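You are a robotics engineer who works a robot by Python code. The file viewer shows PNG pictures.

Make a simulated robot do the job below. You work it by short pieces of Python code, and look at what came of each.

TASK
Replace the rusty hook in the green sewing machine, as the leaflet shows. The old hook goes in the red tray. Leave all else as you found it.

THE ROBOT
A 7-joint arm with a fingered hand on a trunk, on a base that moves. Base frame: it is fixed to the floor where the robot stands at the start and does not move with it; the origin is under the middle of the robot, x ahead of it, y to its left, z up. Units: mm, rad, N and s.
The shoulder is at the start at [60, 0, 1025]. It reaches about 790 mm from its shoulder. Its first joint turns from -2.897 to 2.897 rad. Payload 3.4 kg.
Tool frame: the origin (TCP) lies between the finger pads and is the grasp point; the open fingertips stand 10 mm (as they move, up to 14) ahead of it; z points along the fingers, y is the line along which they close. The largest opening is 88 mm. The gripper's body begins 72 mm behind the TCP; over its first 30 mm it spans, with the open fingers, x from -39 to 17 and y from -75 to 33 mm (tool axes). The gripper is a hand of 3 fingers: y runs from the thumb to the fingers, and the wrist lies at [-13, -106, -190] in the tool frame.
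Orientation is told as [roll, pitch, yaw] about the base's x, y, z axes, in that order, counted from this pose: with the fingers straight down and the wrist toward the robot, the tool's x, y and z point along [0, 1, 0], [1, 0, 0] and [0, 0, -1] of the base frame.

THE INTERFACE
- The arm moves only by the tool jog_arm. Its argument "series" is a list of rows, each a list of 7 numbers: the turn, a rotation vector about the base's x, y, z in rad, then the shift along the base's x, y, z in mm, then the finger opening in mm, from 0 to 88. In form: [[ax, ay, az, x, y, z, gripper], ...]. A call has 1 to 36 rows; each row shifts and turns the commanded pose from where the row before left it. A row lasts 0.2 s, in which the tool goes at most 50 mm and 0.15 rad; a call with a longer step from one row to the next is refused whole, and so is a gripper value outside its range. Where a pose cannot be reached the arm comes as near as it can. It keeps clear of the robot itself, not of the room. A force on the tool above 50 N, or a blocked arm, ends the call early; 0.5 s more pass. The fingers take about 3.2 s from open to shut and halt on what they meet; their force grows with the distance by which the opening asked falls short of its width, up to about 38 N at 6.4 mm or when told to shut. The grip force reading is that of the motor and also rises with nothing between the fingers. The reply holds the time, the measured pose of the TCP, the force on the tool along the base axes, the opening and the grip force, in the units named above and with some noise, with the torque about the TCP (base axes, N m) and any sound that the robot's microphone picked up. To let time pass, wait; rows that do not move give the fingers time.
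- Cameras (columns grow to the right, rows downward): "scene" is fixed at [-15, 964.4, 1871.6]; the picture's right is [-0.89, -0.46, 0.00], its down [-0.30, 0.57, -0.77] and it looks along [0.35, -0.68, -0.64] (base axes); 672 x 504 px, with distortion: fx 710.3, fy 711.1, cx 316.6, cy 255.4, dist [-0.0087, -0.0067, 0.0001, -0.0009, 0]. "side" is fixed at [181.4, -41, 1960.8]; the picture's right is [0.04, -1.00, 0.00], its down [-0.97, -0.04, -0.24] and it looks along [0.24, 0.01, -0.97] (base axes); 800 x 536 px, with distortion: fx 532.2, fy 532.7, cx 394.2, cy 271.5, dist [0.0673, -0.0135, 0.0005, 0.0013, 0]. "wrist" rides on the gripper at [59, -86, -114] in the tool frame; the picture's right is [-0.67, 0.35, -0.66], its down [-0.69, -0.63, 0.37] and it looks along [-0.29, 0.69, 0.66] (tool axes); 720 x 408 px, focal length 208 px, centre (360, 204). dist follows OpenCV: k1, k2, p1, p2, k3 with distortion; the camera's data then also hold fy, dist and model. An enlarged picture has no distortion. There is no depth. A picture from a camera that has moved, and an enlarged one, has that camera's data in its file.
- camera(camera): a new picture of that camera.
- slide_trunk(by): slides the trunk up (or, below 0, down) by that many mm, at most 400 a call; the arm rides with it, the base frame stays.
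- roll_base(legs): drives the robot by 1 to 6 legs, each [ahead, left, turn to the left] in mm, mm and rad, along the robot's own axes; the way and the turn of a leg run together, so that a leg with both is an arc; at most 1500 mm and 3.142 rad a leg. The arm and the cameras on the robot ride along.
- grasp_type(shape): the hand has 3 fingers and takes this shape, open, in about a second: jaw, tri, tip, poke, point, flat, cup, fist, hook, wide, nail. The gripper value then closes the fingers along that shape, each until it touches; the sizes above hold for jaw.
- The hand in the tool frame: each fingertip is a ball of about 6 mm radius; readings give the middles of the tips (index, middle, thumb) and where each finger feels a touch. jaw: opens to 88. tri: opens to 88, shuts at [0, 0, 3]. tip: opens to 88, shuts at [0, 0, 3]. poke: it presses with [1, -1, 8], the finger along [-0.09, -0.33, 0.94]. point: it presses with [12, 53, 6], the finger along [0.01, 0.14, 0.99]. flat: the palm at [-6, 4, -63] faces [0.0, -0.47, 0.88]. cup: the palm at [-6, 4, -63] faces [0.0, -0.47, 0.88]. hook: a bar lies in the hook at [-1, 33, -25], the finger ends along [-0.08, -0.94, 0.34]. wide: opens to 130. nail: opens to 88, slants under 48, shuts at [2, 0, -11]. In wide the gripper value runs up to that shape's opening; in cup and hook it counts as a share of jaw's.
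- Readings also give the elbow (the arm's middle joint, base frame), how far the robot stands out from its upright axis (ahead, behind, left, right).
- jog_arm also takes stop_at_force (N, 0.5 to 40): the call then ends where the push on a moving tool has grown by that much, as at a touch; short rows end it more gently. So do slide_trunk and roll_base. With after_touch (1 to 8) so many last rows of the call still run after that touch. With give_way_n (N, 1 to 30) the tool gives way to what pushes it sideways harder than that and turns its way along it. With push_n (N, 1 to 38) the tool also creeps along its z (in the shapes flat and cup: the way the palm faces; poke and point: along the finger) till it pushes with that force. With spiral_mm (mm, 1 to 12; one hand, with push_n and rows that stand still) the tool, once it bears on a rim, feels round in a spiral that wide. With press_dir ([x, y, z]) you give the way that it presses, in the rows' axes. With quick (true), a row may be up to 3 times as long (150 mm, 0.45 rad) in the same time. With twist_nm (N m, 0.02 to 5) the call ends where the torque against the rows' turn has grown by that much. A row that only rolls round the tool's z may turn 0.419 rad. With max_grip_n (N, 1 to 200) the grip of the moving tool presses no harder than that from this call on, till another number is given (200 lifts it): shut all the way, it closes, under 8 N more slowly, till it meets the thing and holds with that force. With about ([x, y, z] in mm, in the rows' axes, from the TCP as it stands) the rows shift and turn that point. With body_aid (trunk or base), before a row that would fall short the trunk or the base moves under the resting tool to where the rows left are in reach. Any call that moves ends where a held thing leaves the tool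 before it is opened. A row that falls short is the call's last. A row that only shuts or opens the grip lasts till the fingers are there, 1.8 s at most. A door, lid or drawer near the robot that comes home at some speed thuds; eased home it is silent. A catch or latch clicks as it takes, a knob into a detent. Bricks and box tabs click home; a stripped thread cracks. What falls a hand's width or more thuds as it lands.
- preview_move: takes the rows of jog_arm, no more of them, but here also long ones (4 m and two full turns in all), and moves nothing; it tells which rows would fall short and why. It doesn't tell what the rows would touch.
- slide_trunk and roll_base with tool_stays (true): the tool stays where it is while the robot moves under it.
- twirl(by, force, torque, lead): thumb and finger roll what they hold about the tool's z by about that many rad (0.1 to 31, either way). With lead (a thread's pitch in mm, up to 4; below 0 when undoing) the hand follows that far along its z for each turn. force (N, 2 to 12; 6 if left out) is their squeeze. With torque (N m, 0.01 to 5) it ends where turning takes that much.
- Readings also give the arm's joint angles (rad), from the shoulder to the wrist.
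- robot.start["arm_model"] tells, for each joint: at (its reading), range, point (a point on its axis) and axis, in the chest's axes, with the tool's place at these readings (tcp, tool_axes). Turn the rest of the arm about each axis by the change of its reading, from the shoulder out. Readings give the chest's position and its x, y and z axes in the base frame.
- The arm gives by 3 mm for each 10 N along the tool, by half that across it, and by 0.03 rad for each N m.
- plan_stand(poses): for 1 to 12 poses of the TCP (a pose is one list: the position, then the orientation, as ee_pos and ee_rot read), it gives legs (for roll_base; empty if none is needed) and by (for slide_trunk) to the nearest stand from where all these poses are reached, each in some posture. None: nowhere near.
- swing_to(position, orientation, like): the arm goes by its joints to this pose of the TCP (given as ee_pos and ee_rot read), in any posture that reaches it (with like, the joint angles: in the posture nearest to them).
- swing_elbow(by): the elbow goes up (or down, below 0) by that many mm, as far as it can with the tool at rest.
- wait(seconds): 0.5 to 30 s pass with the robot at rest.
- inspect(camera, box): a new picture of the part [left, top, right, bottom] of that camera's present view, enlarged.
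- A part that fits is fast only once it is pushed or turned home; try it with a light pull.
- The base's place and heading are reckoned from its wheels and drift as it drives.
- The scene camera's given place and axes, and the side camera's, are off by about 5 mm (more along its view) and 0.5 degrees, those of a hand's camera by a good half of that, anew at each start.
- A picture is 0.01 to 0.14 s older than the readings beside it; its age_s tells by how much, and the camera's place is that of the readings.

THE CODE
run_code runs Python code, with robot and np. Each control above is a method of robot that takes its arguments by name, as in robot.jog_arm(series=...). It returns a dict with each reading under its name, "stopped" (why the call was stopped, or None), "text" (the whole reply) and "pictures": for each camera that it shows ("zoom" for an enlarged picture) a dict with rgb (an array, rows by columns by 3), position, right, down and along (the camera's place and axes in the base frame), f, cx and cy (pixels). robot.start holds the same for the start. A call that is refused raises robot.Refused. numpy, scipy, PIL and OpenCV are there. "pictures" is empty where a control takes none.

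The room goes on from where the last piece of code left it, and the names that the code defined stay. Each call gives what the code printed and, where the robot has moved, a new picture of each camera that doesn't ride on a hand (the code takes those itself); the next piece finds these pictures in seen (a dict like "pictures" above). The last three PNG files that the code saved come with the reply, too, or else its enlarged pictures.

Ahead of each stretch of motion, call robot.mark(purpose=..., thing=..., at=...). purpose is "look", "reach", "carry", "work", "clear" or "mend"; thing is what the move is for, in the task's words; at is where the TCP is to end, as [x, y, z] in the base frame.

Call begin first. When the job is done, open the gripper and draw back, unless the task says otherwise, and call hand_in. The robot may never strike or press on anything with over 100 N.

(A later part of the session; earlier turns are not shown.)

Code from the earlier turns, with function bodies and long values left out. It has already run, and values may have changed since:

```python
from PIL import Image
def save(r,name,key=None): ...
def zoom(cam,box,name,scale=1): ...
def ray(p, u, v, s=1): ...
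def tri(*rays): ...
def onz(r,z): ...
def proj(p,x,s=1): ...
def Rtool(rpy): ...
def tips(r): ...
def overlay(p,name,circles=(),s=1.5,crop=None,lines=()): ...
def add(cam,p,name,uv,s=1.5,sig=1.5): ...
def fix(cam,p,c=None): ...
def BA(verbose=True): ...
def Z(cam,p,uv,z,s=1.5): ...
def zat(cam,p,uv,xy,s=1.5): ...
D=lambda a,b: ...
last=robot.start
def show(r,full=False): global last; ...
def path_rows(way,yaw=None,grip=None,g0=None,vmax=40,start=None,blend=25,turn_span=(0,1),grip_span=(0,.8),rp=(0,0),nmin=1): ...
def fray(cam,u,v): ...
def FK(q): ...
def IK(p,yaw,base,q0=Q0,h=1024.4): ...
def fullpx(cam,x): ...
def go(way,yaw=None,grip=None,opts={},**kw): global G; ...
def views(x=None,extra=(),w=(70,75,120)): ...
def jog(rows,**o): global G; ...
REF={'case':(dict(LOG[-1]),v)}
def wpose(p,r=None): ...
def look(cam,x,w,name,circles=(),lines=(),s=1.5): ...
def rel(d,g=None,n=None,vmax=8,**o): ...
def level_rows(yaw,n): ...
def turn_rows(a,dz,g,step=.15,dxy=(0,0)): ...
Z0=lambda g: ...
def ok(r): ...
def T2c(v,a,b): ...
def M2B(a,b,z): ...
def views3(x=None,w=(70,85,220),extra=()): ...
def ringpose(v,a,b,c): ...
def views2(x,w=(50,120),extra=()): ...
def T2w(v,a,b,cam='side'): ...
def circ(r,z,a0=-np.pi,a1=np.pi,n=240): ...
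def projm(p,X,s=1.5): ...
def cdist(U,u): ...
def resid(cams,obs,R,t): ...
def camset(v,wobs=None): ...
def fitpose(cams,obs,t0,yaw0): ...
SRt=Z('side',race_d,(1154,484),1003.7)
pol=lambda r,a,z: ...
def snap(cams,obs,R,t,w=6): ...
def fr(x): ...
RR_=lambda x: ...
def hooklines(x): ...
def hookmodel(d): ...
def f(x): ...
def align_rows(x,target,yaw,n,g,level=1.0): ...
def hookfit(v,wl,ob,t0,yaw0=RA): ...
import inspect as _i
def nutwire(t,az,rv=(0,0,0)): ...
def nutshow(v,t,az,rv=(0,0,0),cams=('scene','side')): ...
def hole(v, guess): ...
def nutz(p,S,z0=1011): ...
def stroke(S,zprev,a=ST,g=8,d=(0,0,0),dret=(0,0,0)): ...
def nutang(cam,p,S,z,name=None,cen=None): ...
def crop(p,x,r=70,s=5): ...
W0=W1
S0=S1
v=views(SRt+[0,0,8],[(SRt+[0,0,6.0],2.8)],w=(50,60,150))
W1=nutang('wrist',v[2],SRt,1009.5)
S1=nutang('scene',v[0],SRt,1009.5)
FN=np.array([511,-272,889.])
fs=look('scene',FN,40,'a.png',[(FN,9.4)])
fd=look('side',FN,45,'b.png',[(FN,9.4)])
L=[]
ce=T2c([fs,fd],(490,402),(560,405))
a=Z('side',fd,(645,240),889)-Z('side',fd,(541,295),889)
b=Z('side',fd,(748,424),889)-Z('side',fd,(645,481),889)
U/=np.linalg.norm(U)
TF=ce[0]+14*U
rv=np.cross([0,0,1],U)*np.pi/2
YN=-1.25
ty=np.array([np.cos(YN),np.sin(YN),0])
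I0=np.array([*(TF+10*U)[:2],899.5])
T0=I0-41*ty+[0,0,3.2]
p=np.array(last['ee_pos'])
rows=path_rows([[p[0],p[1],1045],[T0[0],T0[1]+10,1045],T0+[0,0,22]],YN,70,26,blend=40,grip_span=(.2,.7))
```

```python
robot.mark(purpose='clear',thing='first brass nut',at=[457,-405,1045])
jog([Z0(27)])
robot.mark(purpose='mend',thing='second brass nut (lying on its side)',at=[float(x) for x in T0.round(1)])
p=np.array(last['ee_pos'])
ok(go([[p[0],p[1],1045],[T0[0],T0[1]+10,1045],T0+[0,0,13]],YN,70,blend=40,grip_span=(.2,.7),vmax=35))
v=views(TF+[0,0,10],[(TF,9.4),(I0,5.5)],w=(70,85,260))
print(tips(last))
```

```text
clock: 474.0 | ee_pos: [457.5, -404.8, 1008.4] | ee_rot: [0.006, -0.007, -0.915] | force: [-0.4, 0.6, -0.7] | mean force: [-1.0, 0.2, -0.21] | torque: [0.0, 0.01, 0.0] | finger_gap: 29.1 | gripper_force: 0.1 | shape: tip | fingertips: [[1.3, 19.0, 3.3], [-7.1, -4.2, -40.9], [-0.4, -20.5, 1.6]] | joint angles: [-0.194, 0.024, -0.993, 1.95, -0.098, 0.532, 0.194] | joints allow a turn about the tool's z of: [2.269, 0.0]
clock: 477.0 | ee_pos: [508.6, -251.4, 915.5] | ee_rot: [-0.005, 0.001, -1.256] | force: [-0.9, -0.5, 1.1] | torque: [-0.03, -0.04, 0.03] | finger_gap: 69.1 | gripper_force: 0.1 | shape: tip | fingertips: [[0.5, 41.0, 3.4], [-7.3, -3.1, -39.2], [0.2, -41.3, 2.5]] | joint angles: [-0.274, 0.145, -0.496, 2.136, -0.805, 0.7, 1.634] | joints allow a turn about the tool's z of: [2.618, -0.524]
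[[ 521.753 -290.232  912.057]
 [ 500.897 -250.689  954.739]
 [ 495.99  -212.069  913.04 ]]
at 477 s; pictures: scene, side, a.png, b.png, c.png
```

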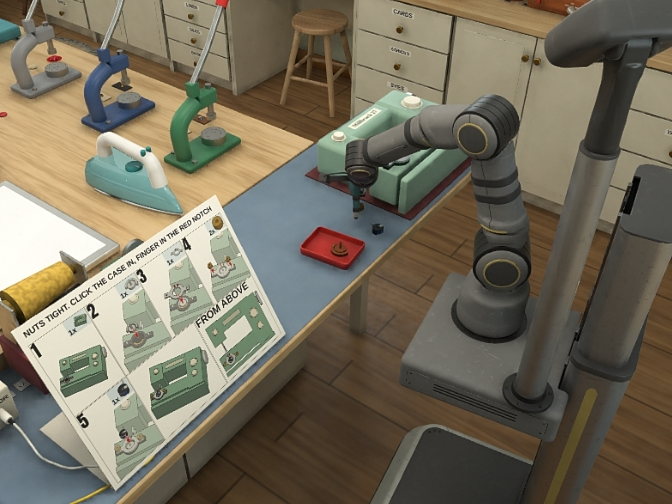

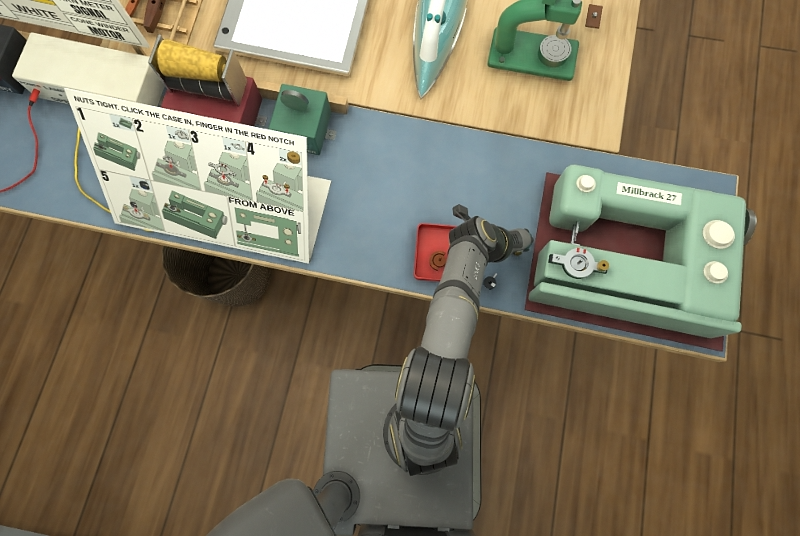

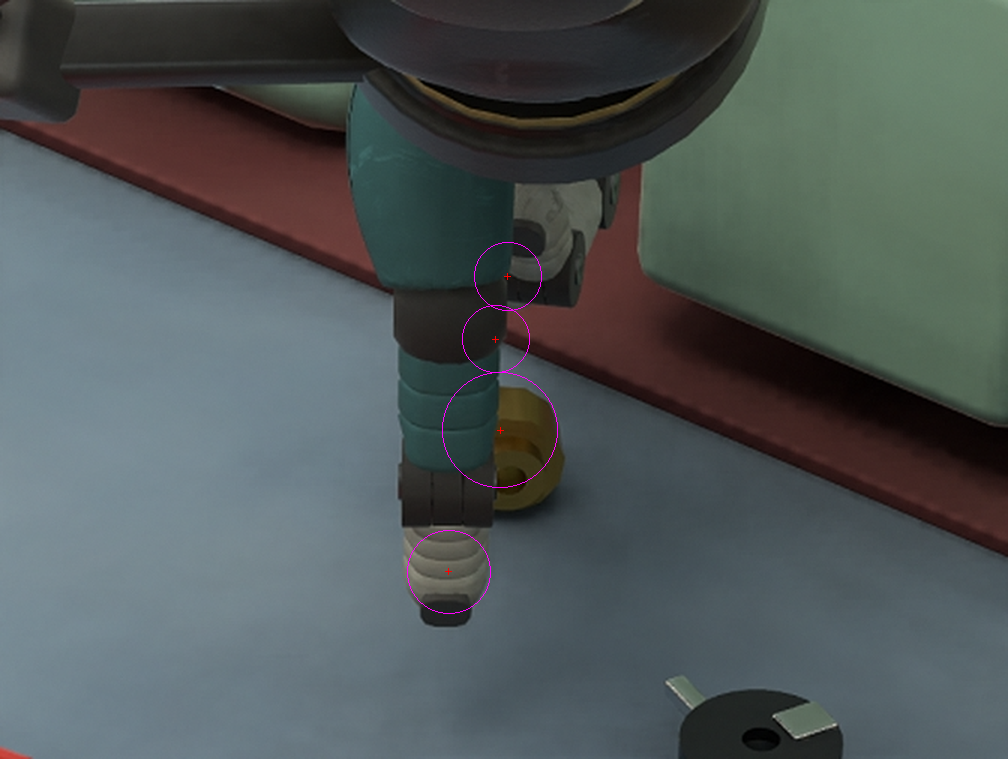

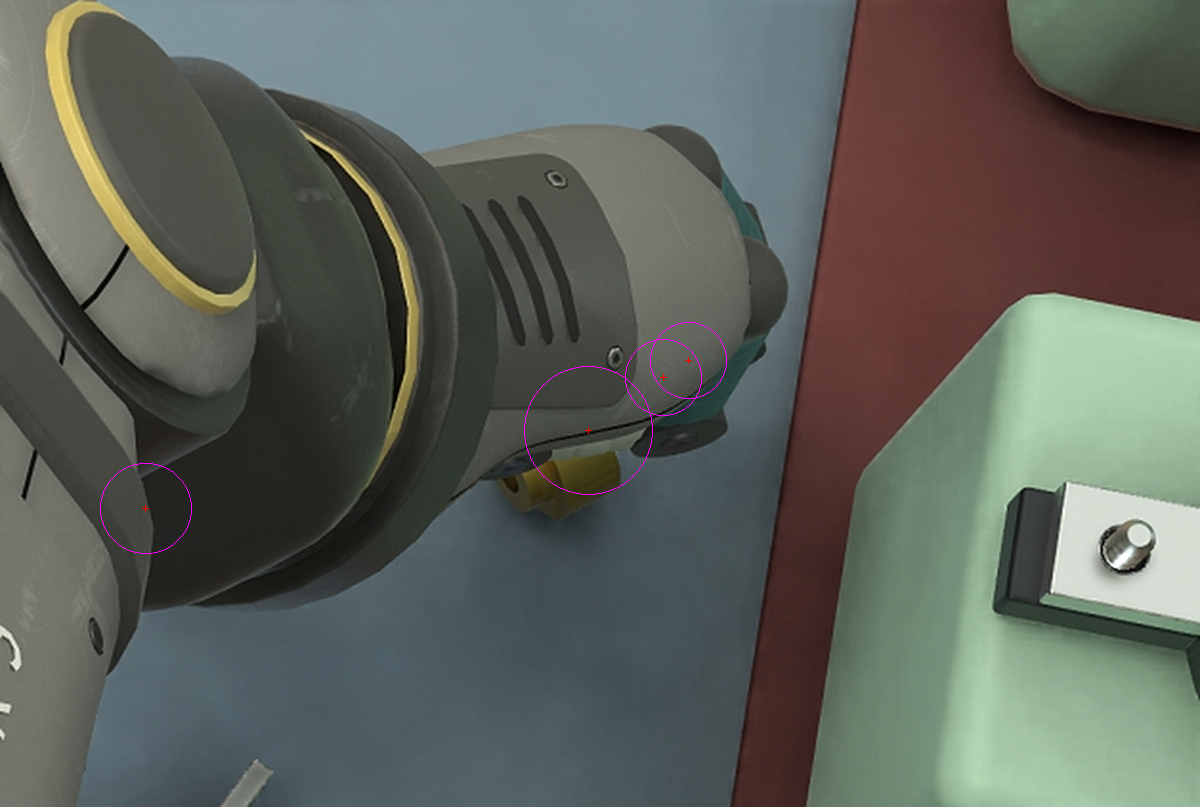

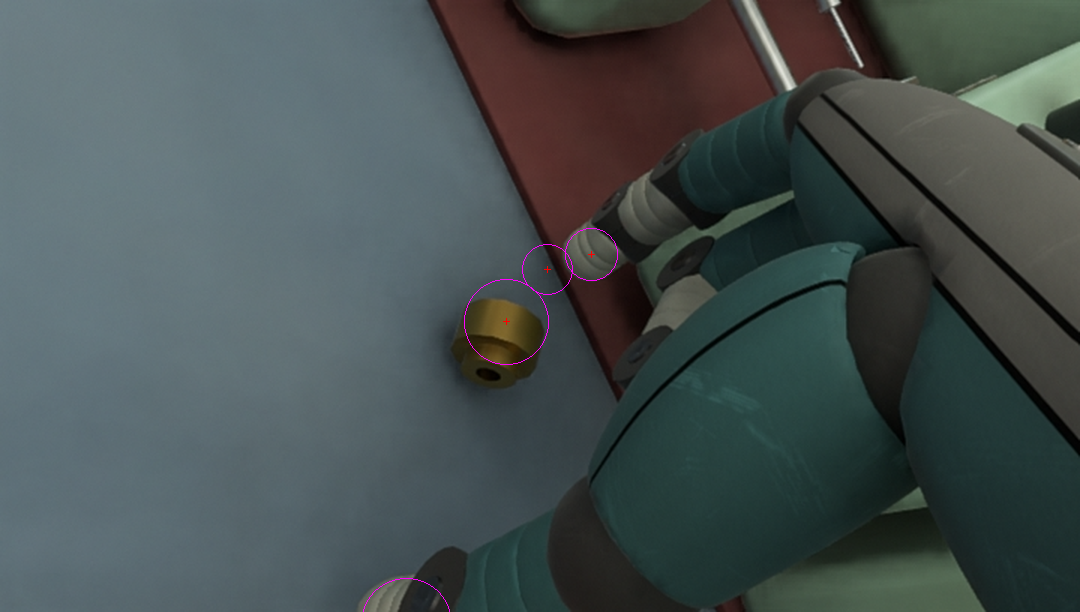

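```python
print(Z('wrist',v[2],(488,374),ce[0][2])-ce[0])
rel([0.8,0.6,-13.2],70,vmax=5,stop_at_force=2.5)
v=views(TF+[0,0,5],[(ce[0],2.8)],w=(70,85,150))
t=tips(last);print(t,(t[0]-TF)@U,(t[0]-TF)@np.cross([0,0,1],U))
```

```text
[0.9   0.259 0.   ]
clock: 478.2 | ee_pos: [510.7, -250.2, 902.5] | ee_rot: [-0.005, 0.001, -1.256] | force: [0.2, -0.3, 0.6] | torque: [-0.01, 0.01, -0.01] | finger_gap: 69.1 | gripper_force: 0.0 | shape: tip | fingertips: [[0.5, 41.0, 3.4], [-7.3, -3.1, -39.2], [0.2, -41.3, 2.5]] | joint angles: [-0.274, 0.185, -0.497, 2.145, -0.819, 0.661, 1.669] | joints allow a turn about the tool's z of: [2.618, -0.524]
[[ 523.853 -289.032  899.057]
 [ 502.997 -249.489  941.739]
 [ 498.09  -210.869  900.04 ]] 9.902331787081428 0.9187203674722337
at 478 s; pictures: scene, side, a.png, b.png, c.png
```

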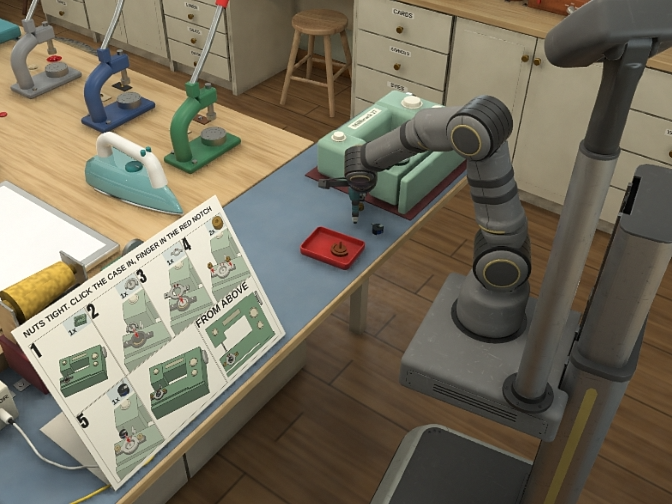

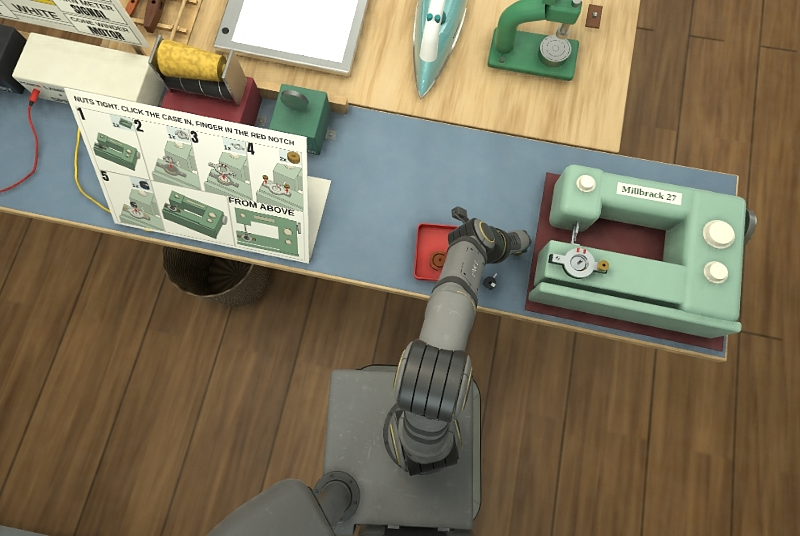

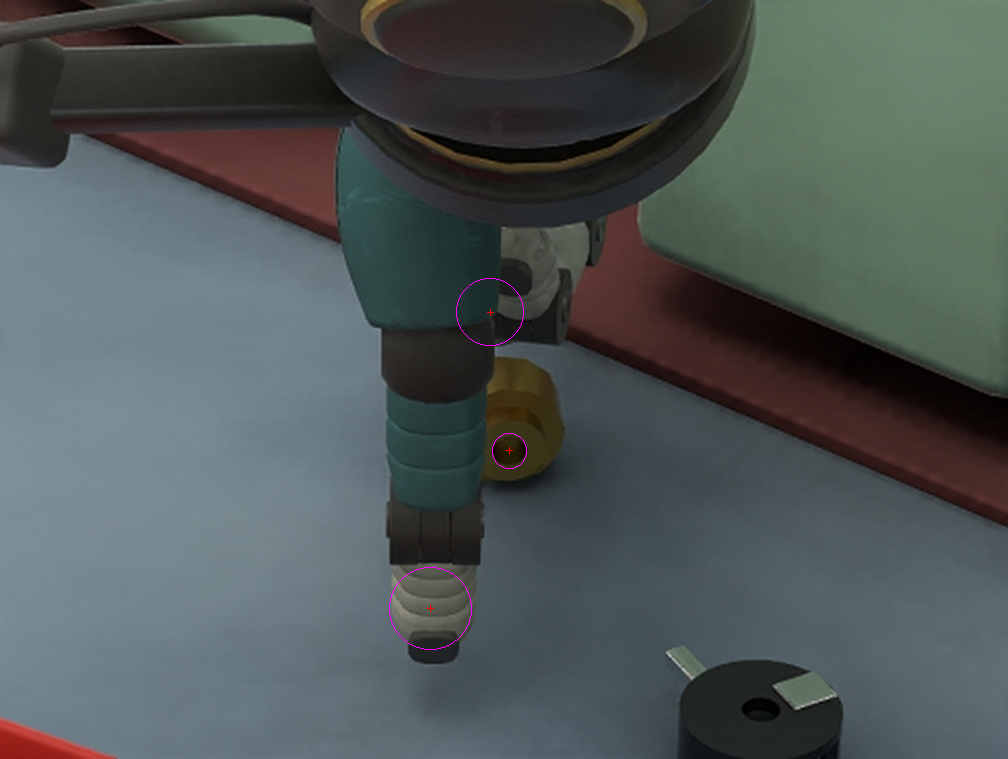

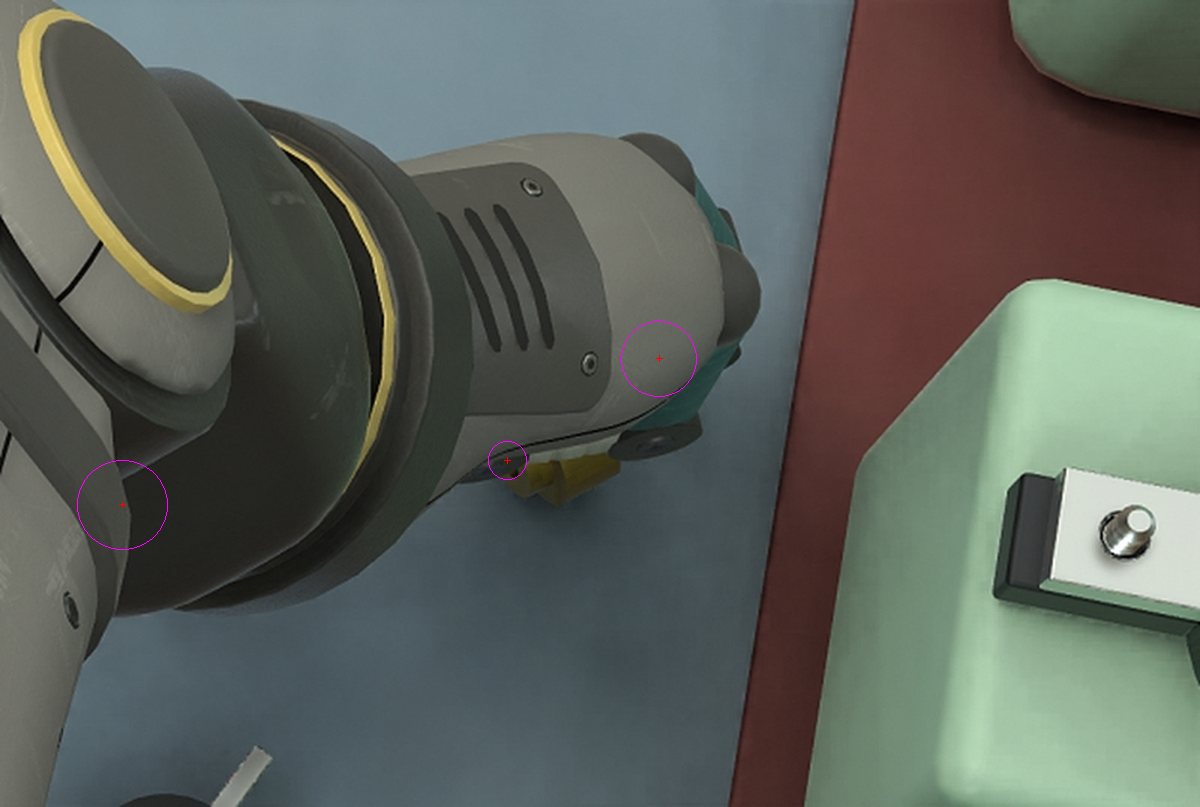

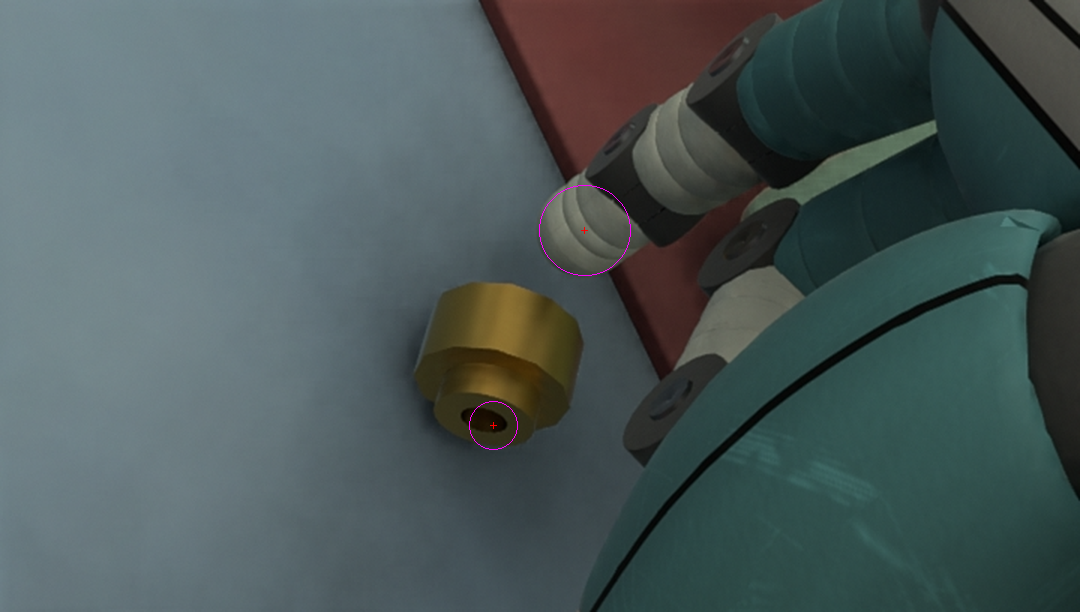

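```python
rest=-26.5*U+17*ty
dz=[-0.3,0.2,0.7,0.8,0.7,0.5,0.2,0]
rows=[[0,0,0,rest[0]/8,rest[1]/8,dz[k],70-34*(k+1)/8] for k in range(8)]
jog(rows,stop_at_force=3)
NE=np.array([*(ce[0]-7*U)[:2],892.5])
v=views(NE,[(NE,2.8)],w=(70,85,150))
t=tips(last);print(t,(t[0]-TF)@U,(t[0]-TF)@np.cross([0,0,1],U))
```

```text
clock: 480.5 | ee_pos: [503.7, -244.8, 904.6] | ee_rot: [-0.005, 0.001, -1.256] | force: [-0.3, -0.3, 0.4] | torque: [-0.01, 0.03, -0.02] | finger_gap: 36.6 | gripper_force: 0.0 | shape: tip | fingertips: [[0.9, 22.4, 2.3], [-6.6, -2.6, -39.1], [0.2, -26.2, 2.1]] | joint angles: [-0.291, 0.15, -0.496, 2.175, -0.838, 0.681, 1.695] | joints allow a turn about the tool's z of: [2.618, -0.524]
[[ 511.48  -265.822  902.273]
 [ 496.817 -244.348  943.735]
 [ 495.767 -219.827  902.525]] -16.36230547715761 2.328793747336739
at 480 s; pictures: scene, side, a.png, b.png, c.png
```

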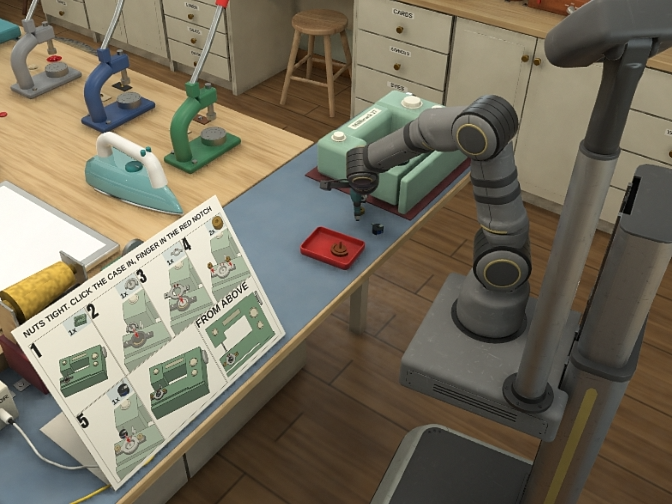

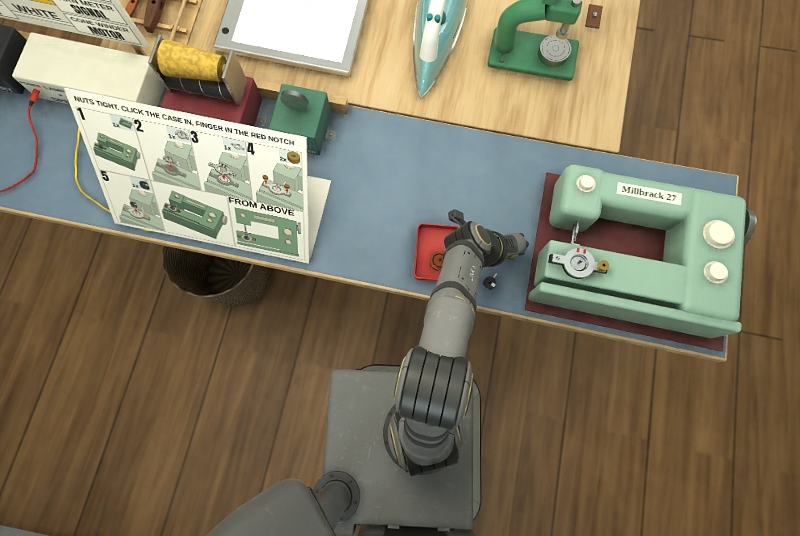

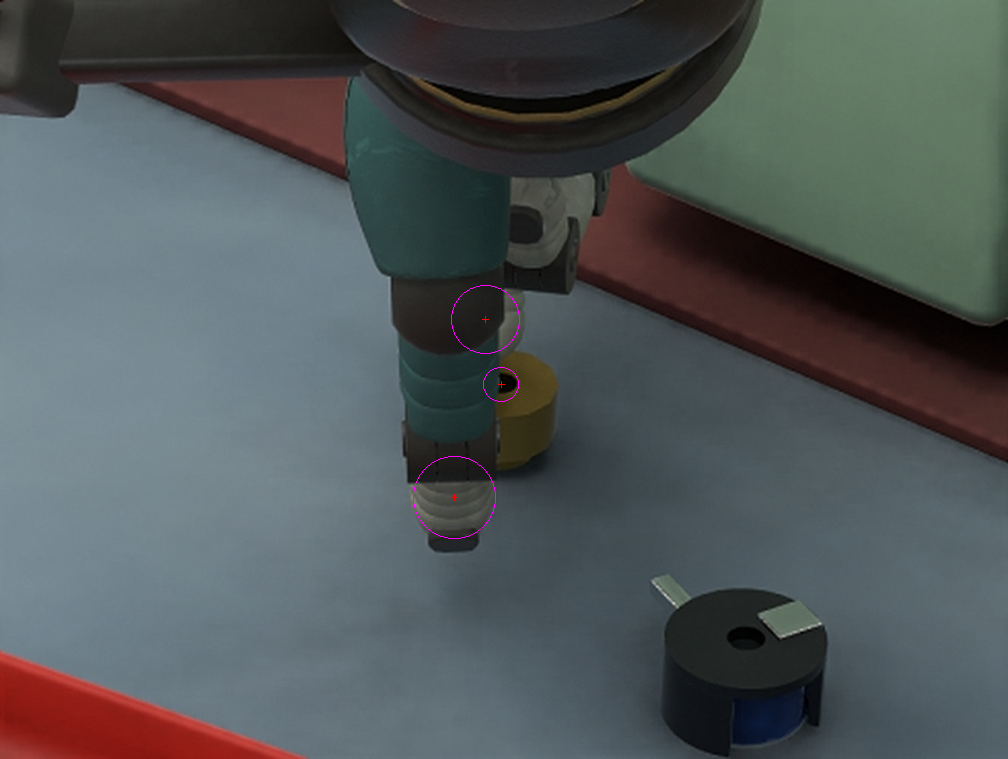

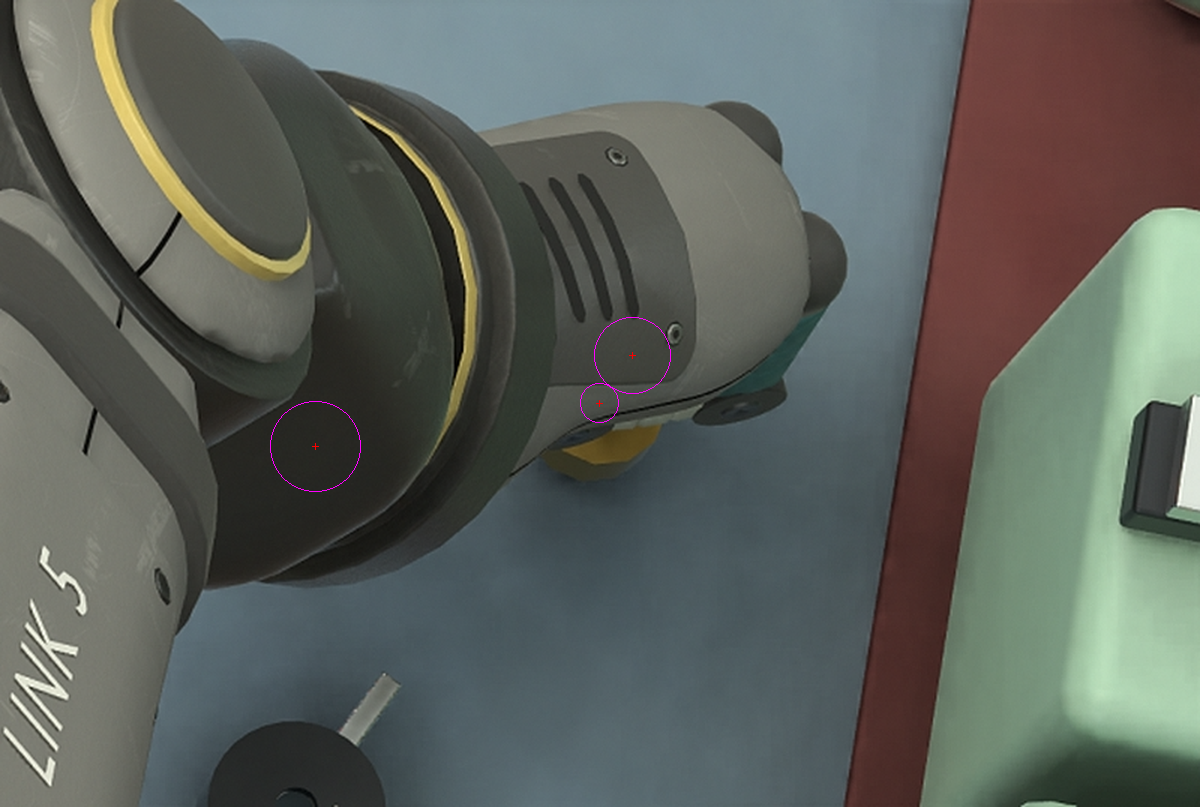

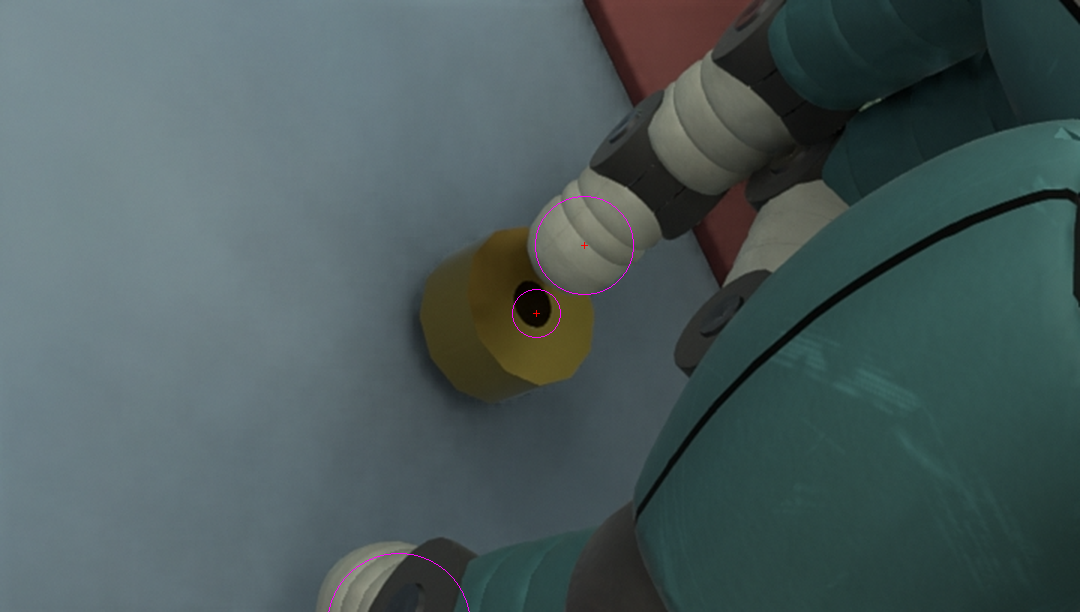

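```python
P0=np.array(last['ee_pos']);Rt=Rtool(last['ee_rot'])
for nm,q,zs in (('PIP edge',(787,398),(925,931,938)),('PIP centre',(738,408),(925,931,938)),('MCP edge',(847,265),(960,970,980)),('teal',(815,322),(950,960)),('body',(690,392),(975,990))):
    for z in zs:
        w=Z('side',v[1],q,z);print(nm,w.round(1),((w-P0)@Rt).round(1))
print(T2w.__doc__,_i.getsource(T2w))
print(tri(ray(fix('scene',v[0]),598,195,1.5),ray(fix('side',v[1]),738,408,1.5)))
N2=Z('scene',v[0],(502,383),892.5);print(N2,Z('wrist',v[2],(533,304),892.5))
Image.fromarray(nutang('wrist',v[2],N2,892.5,cen=(533,304))).save('n.png')
print([Z('side',v[1],q,z).round(1) for q,z in (((990,385),890),((922,800),890),((1135,222),980))])
```

```text
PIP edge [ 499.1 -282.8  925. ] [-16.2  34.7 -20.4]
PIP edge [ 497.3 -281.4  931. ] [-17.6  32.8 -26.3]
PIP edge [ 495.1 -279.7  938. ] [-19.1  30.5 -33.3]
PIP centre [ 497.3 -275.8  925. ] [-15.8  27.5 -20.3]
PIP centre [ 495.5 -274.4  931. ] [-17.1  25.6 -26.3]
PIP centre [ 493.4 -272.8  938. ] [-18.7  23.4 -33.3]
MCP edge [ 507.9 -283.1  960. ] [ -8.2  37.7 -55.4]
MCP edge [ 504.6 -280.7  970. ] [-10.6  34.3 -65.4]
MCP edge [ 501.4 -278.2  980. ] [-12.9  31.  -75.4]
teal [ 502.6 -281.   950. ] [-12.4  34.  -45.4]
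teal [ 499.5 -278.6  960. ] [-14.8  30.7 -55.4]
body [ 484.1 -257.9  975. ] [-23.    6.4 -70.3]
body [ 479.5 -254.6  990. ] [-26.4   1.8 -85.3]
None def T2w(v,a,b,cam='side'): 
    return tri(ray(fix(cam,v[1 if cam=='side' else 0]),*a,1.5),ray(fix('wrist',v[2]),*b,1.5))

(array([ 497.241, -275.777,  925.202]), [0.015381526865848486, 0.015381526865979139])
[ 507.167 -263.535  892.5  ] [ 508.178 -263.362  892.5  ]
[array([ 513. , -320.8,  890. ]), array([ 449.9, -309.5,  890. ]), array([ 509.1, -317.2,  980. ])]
at 480 s; pictures: n.png
```

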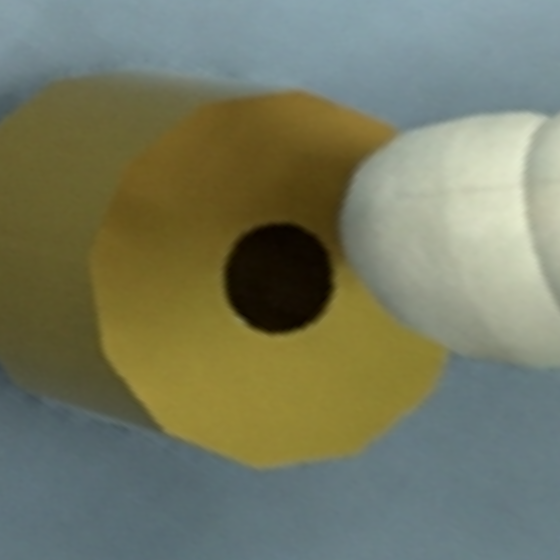

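```python
robot.mark(purpose='reach',thing='second brass nut',at=[507.5,-263.5,890.8])
tg=np.array([508.0,-263.4,891.2])
ok(go([[tg[0],tg[1],904],tg],-0.91,30,blend=7,vmax=8,turn_span=(0,.7),opts=dict(stop_at_force=3)))
v=views(N2,[(N2,2.8)],w=(50,60,150))
print(tips(last))
```

```text
clock: 482.2 | ee_pos: [509.4, -263.4, 891.7] | ee_rot: [0.0, -0.003, -0.911] | force: [0.3, -0.1, 1.0] | torque: [0.01, -0.02, -0.02] | finger_gap: 30.8 | gripper_force: 0.0 | shape: tip | fingertips: [[0.4, 20.5, 3.5], [-6.9, -2.6, -38.4], [-0.2, -22.3, 1.7]] | joint angles: [-0.19, 0.133, -0.532, 2.251, -0.909, 0.351, 1.393] | joints allow a turn about the tool's z of: [2.967, -0.175]
[[ 522.288 -279.36   888.262]
 [ 502.284 -265.484  930.092]
 [ 495.576 -245.907  889.933]]
at 482 s; pictures: scene, side, a.png, b.png, c.png
```

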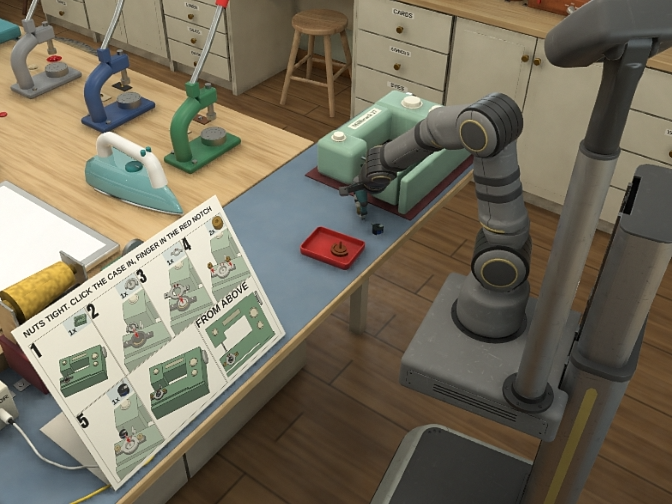

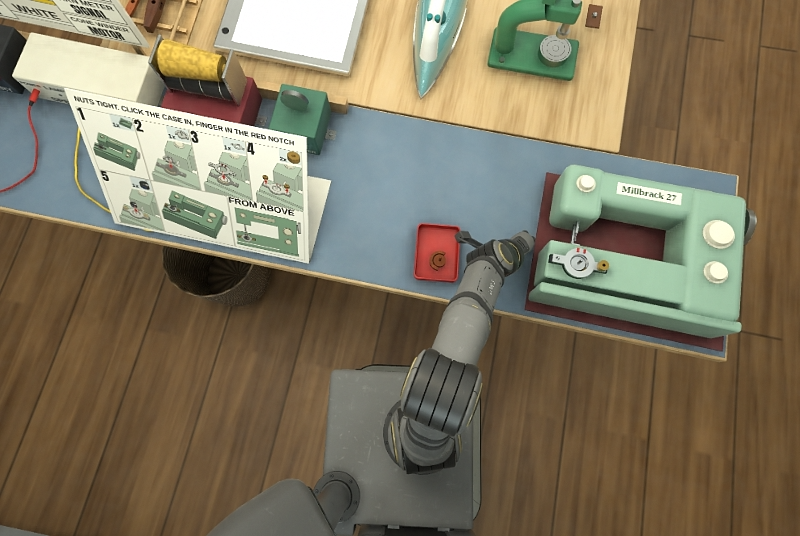

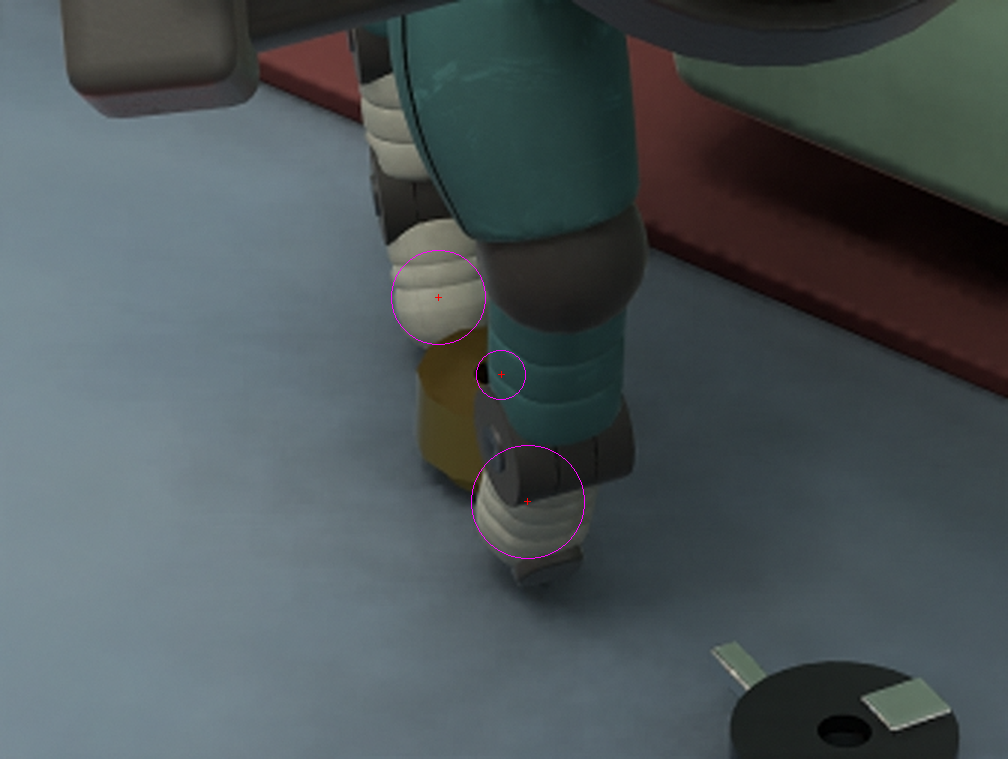

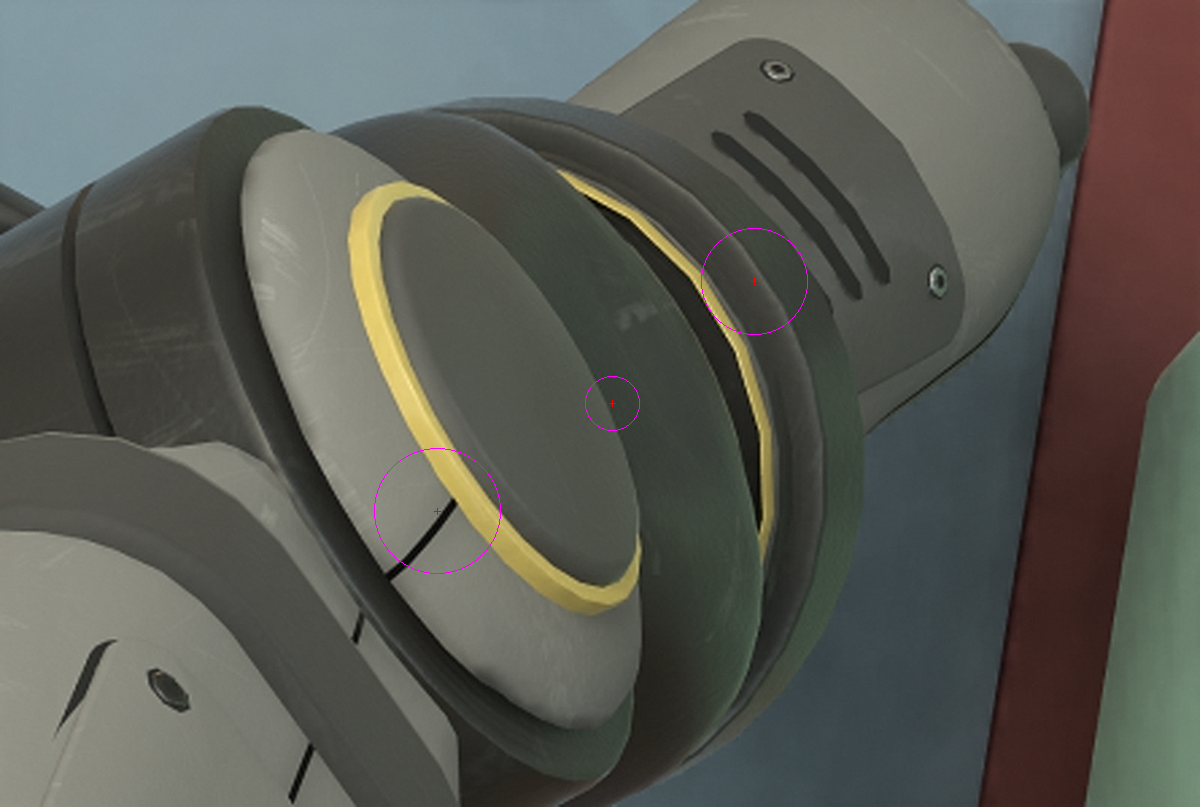

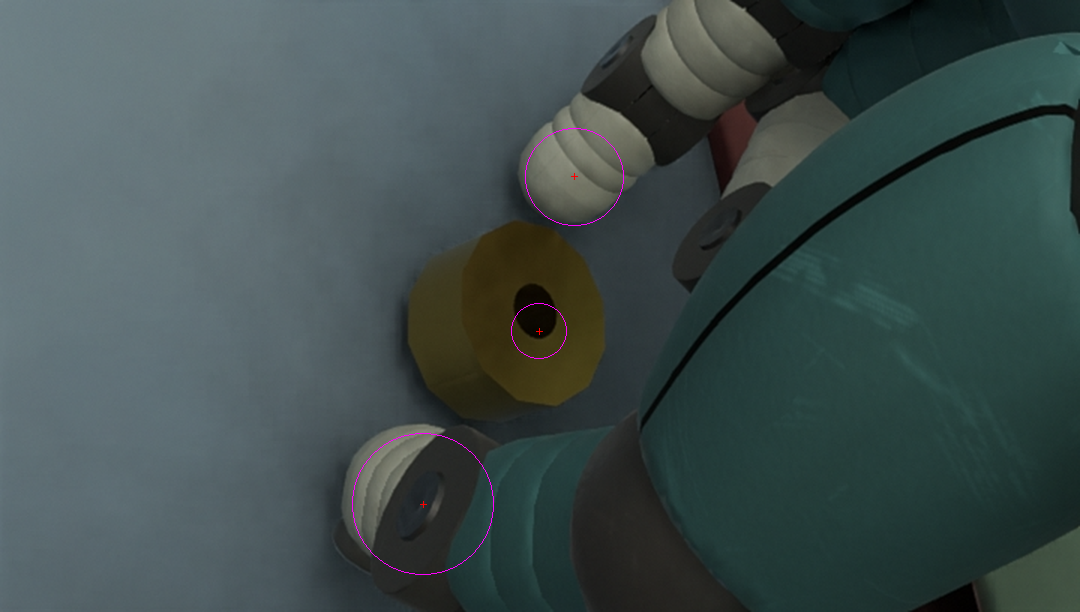

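```python
pi_=T2w(v,(441,295),(570,173),'scene');pt_=T2w(v,(534,507),(414,496),'scene');m=(pi_[0]+pt_[0])/2;print(pi_,pt_,m)
n2=T2w(v,(501,374),(535,311),'scene');print(n2)
e=np.array([np.cos(-.911),np.sin(-.911),0]);n_=np.array([-e[1],e[0],0]);print((n2[0]-m)@e,(n2[0]-m)@n_,n2[0]-m)
```

```text
(array([ 522.784, -280.279,  887.438]), [0.4862753147256196, 0.4862753147257683]) (array([ 496.008, -247.537,  887.507]), [0.621778411111696, 0.6217784111117002]) [ 509.396 -263.908  887.473]
(array([ 509.151, -267.363,  889.106]), [0.42274691037017664, 0.4227469103701602])
2.5799768618117556 -2.3109835468706135 [-0.245 -3.455  1.633]
at 482 s; pictures: none, as the robot has not moved
```

```python
for cam,p,a,b,c in (('scene',v[0],(441,295),(534,507),(501,374)),('wrist',v[2],(570,173),(414,496),(535,311))):
  for zt in (888,888.8):
    m=(Z(cam,p,a,zt)+Z(cam,p,b,zt+.7))/2;nn=Z(cam,p,c,892.5);print(cam,zt,m.round(1),nn.round(1),round((nn-m)@e,1),round((nn-m)@n_,1))
```

```text
scene 888 [ 508.8 -263.6  888.4] [ 507.3 -263.7  892.5] -0.8 -1.3
scene 888.8 [ 508.4 -262.6  889.1] [ 507.3 -263.7  892.5] 0.2 -1.6
wrist 888 [ 509.7 -262.6  888.4] [ 509.2 -263.8  892.5] 0.7 -1.1
wrist 888.8 [ 509.6 -261.9  889.2] [ 509.2 -263.8  892.5] 1.3 -1.5
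at 482 s; pictures: none, as the robot has not moved
```

```python
jog([[0,0,0,-0.7,-0.5,-0.3,26],[0,0,0,-0.5,-0.4,-0.2,23],Z0(21),Z0(0),Z0(0)],max_grip_n=8)
v=views(N2,[(N2,2.8)],w=(50,60,150))
print(tips(last))
```

```text
clock: 484.4 | ee_pos: [505.5, -263.9, 891.0] | ee_rot: [0.002, -0.003, -0.913] | force: [0.1, 0.3, -0.3] | mean force: [0.07, -0.15, 0.03] | torque: [-0.05, -0.02, -0.01] | finger_gap: 15.4 | gripper_force: 8.0 | shape: tip | fingertips: [[0.9, 11.8, 2.9], [-7.2, -3.4, -43.9], [0.9, -14.0, 2.6]] | touch: [[1.0, 6.8, 2.6], -, [0.1, -9.3, 1.5]] | joint angles: [-0.188, 0.131, -0.538, 2.257, -0.915, 0.346, 1.395] | joints allow a turn about the tool's z of: [2.967, -0.175]
[[ 513.436 -272.691  888.137]
 [ 497.574 -265.561  934.875]
 [ 497.662 -252.274  888.36 ]]
at 484 s; pictures: scene, side, a.png, b.png, c.png
```

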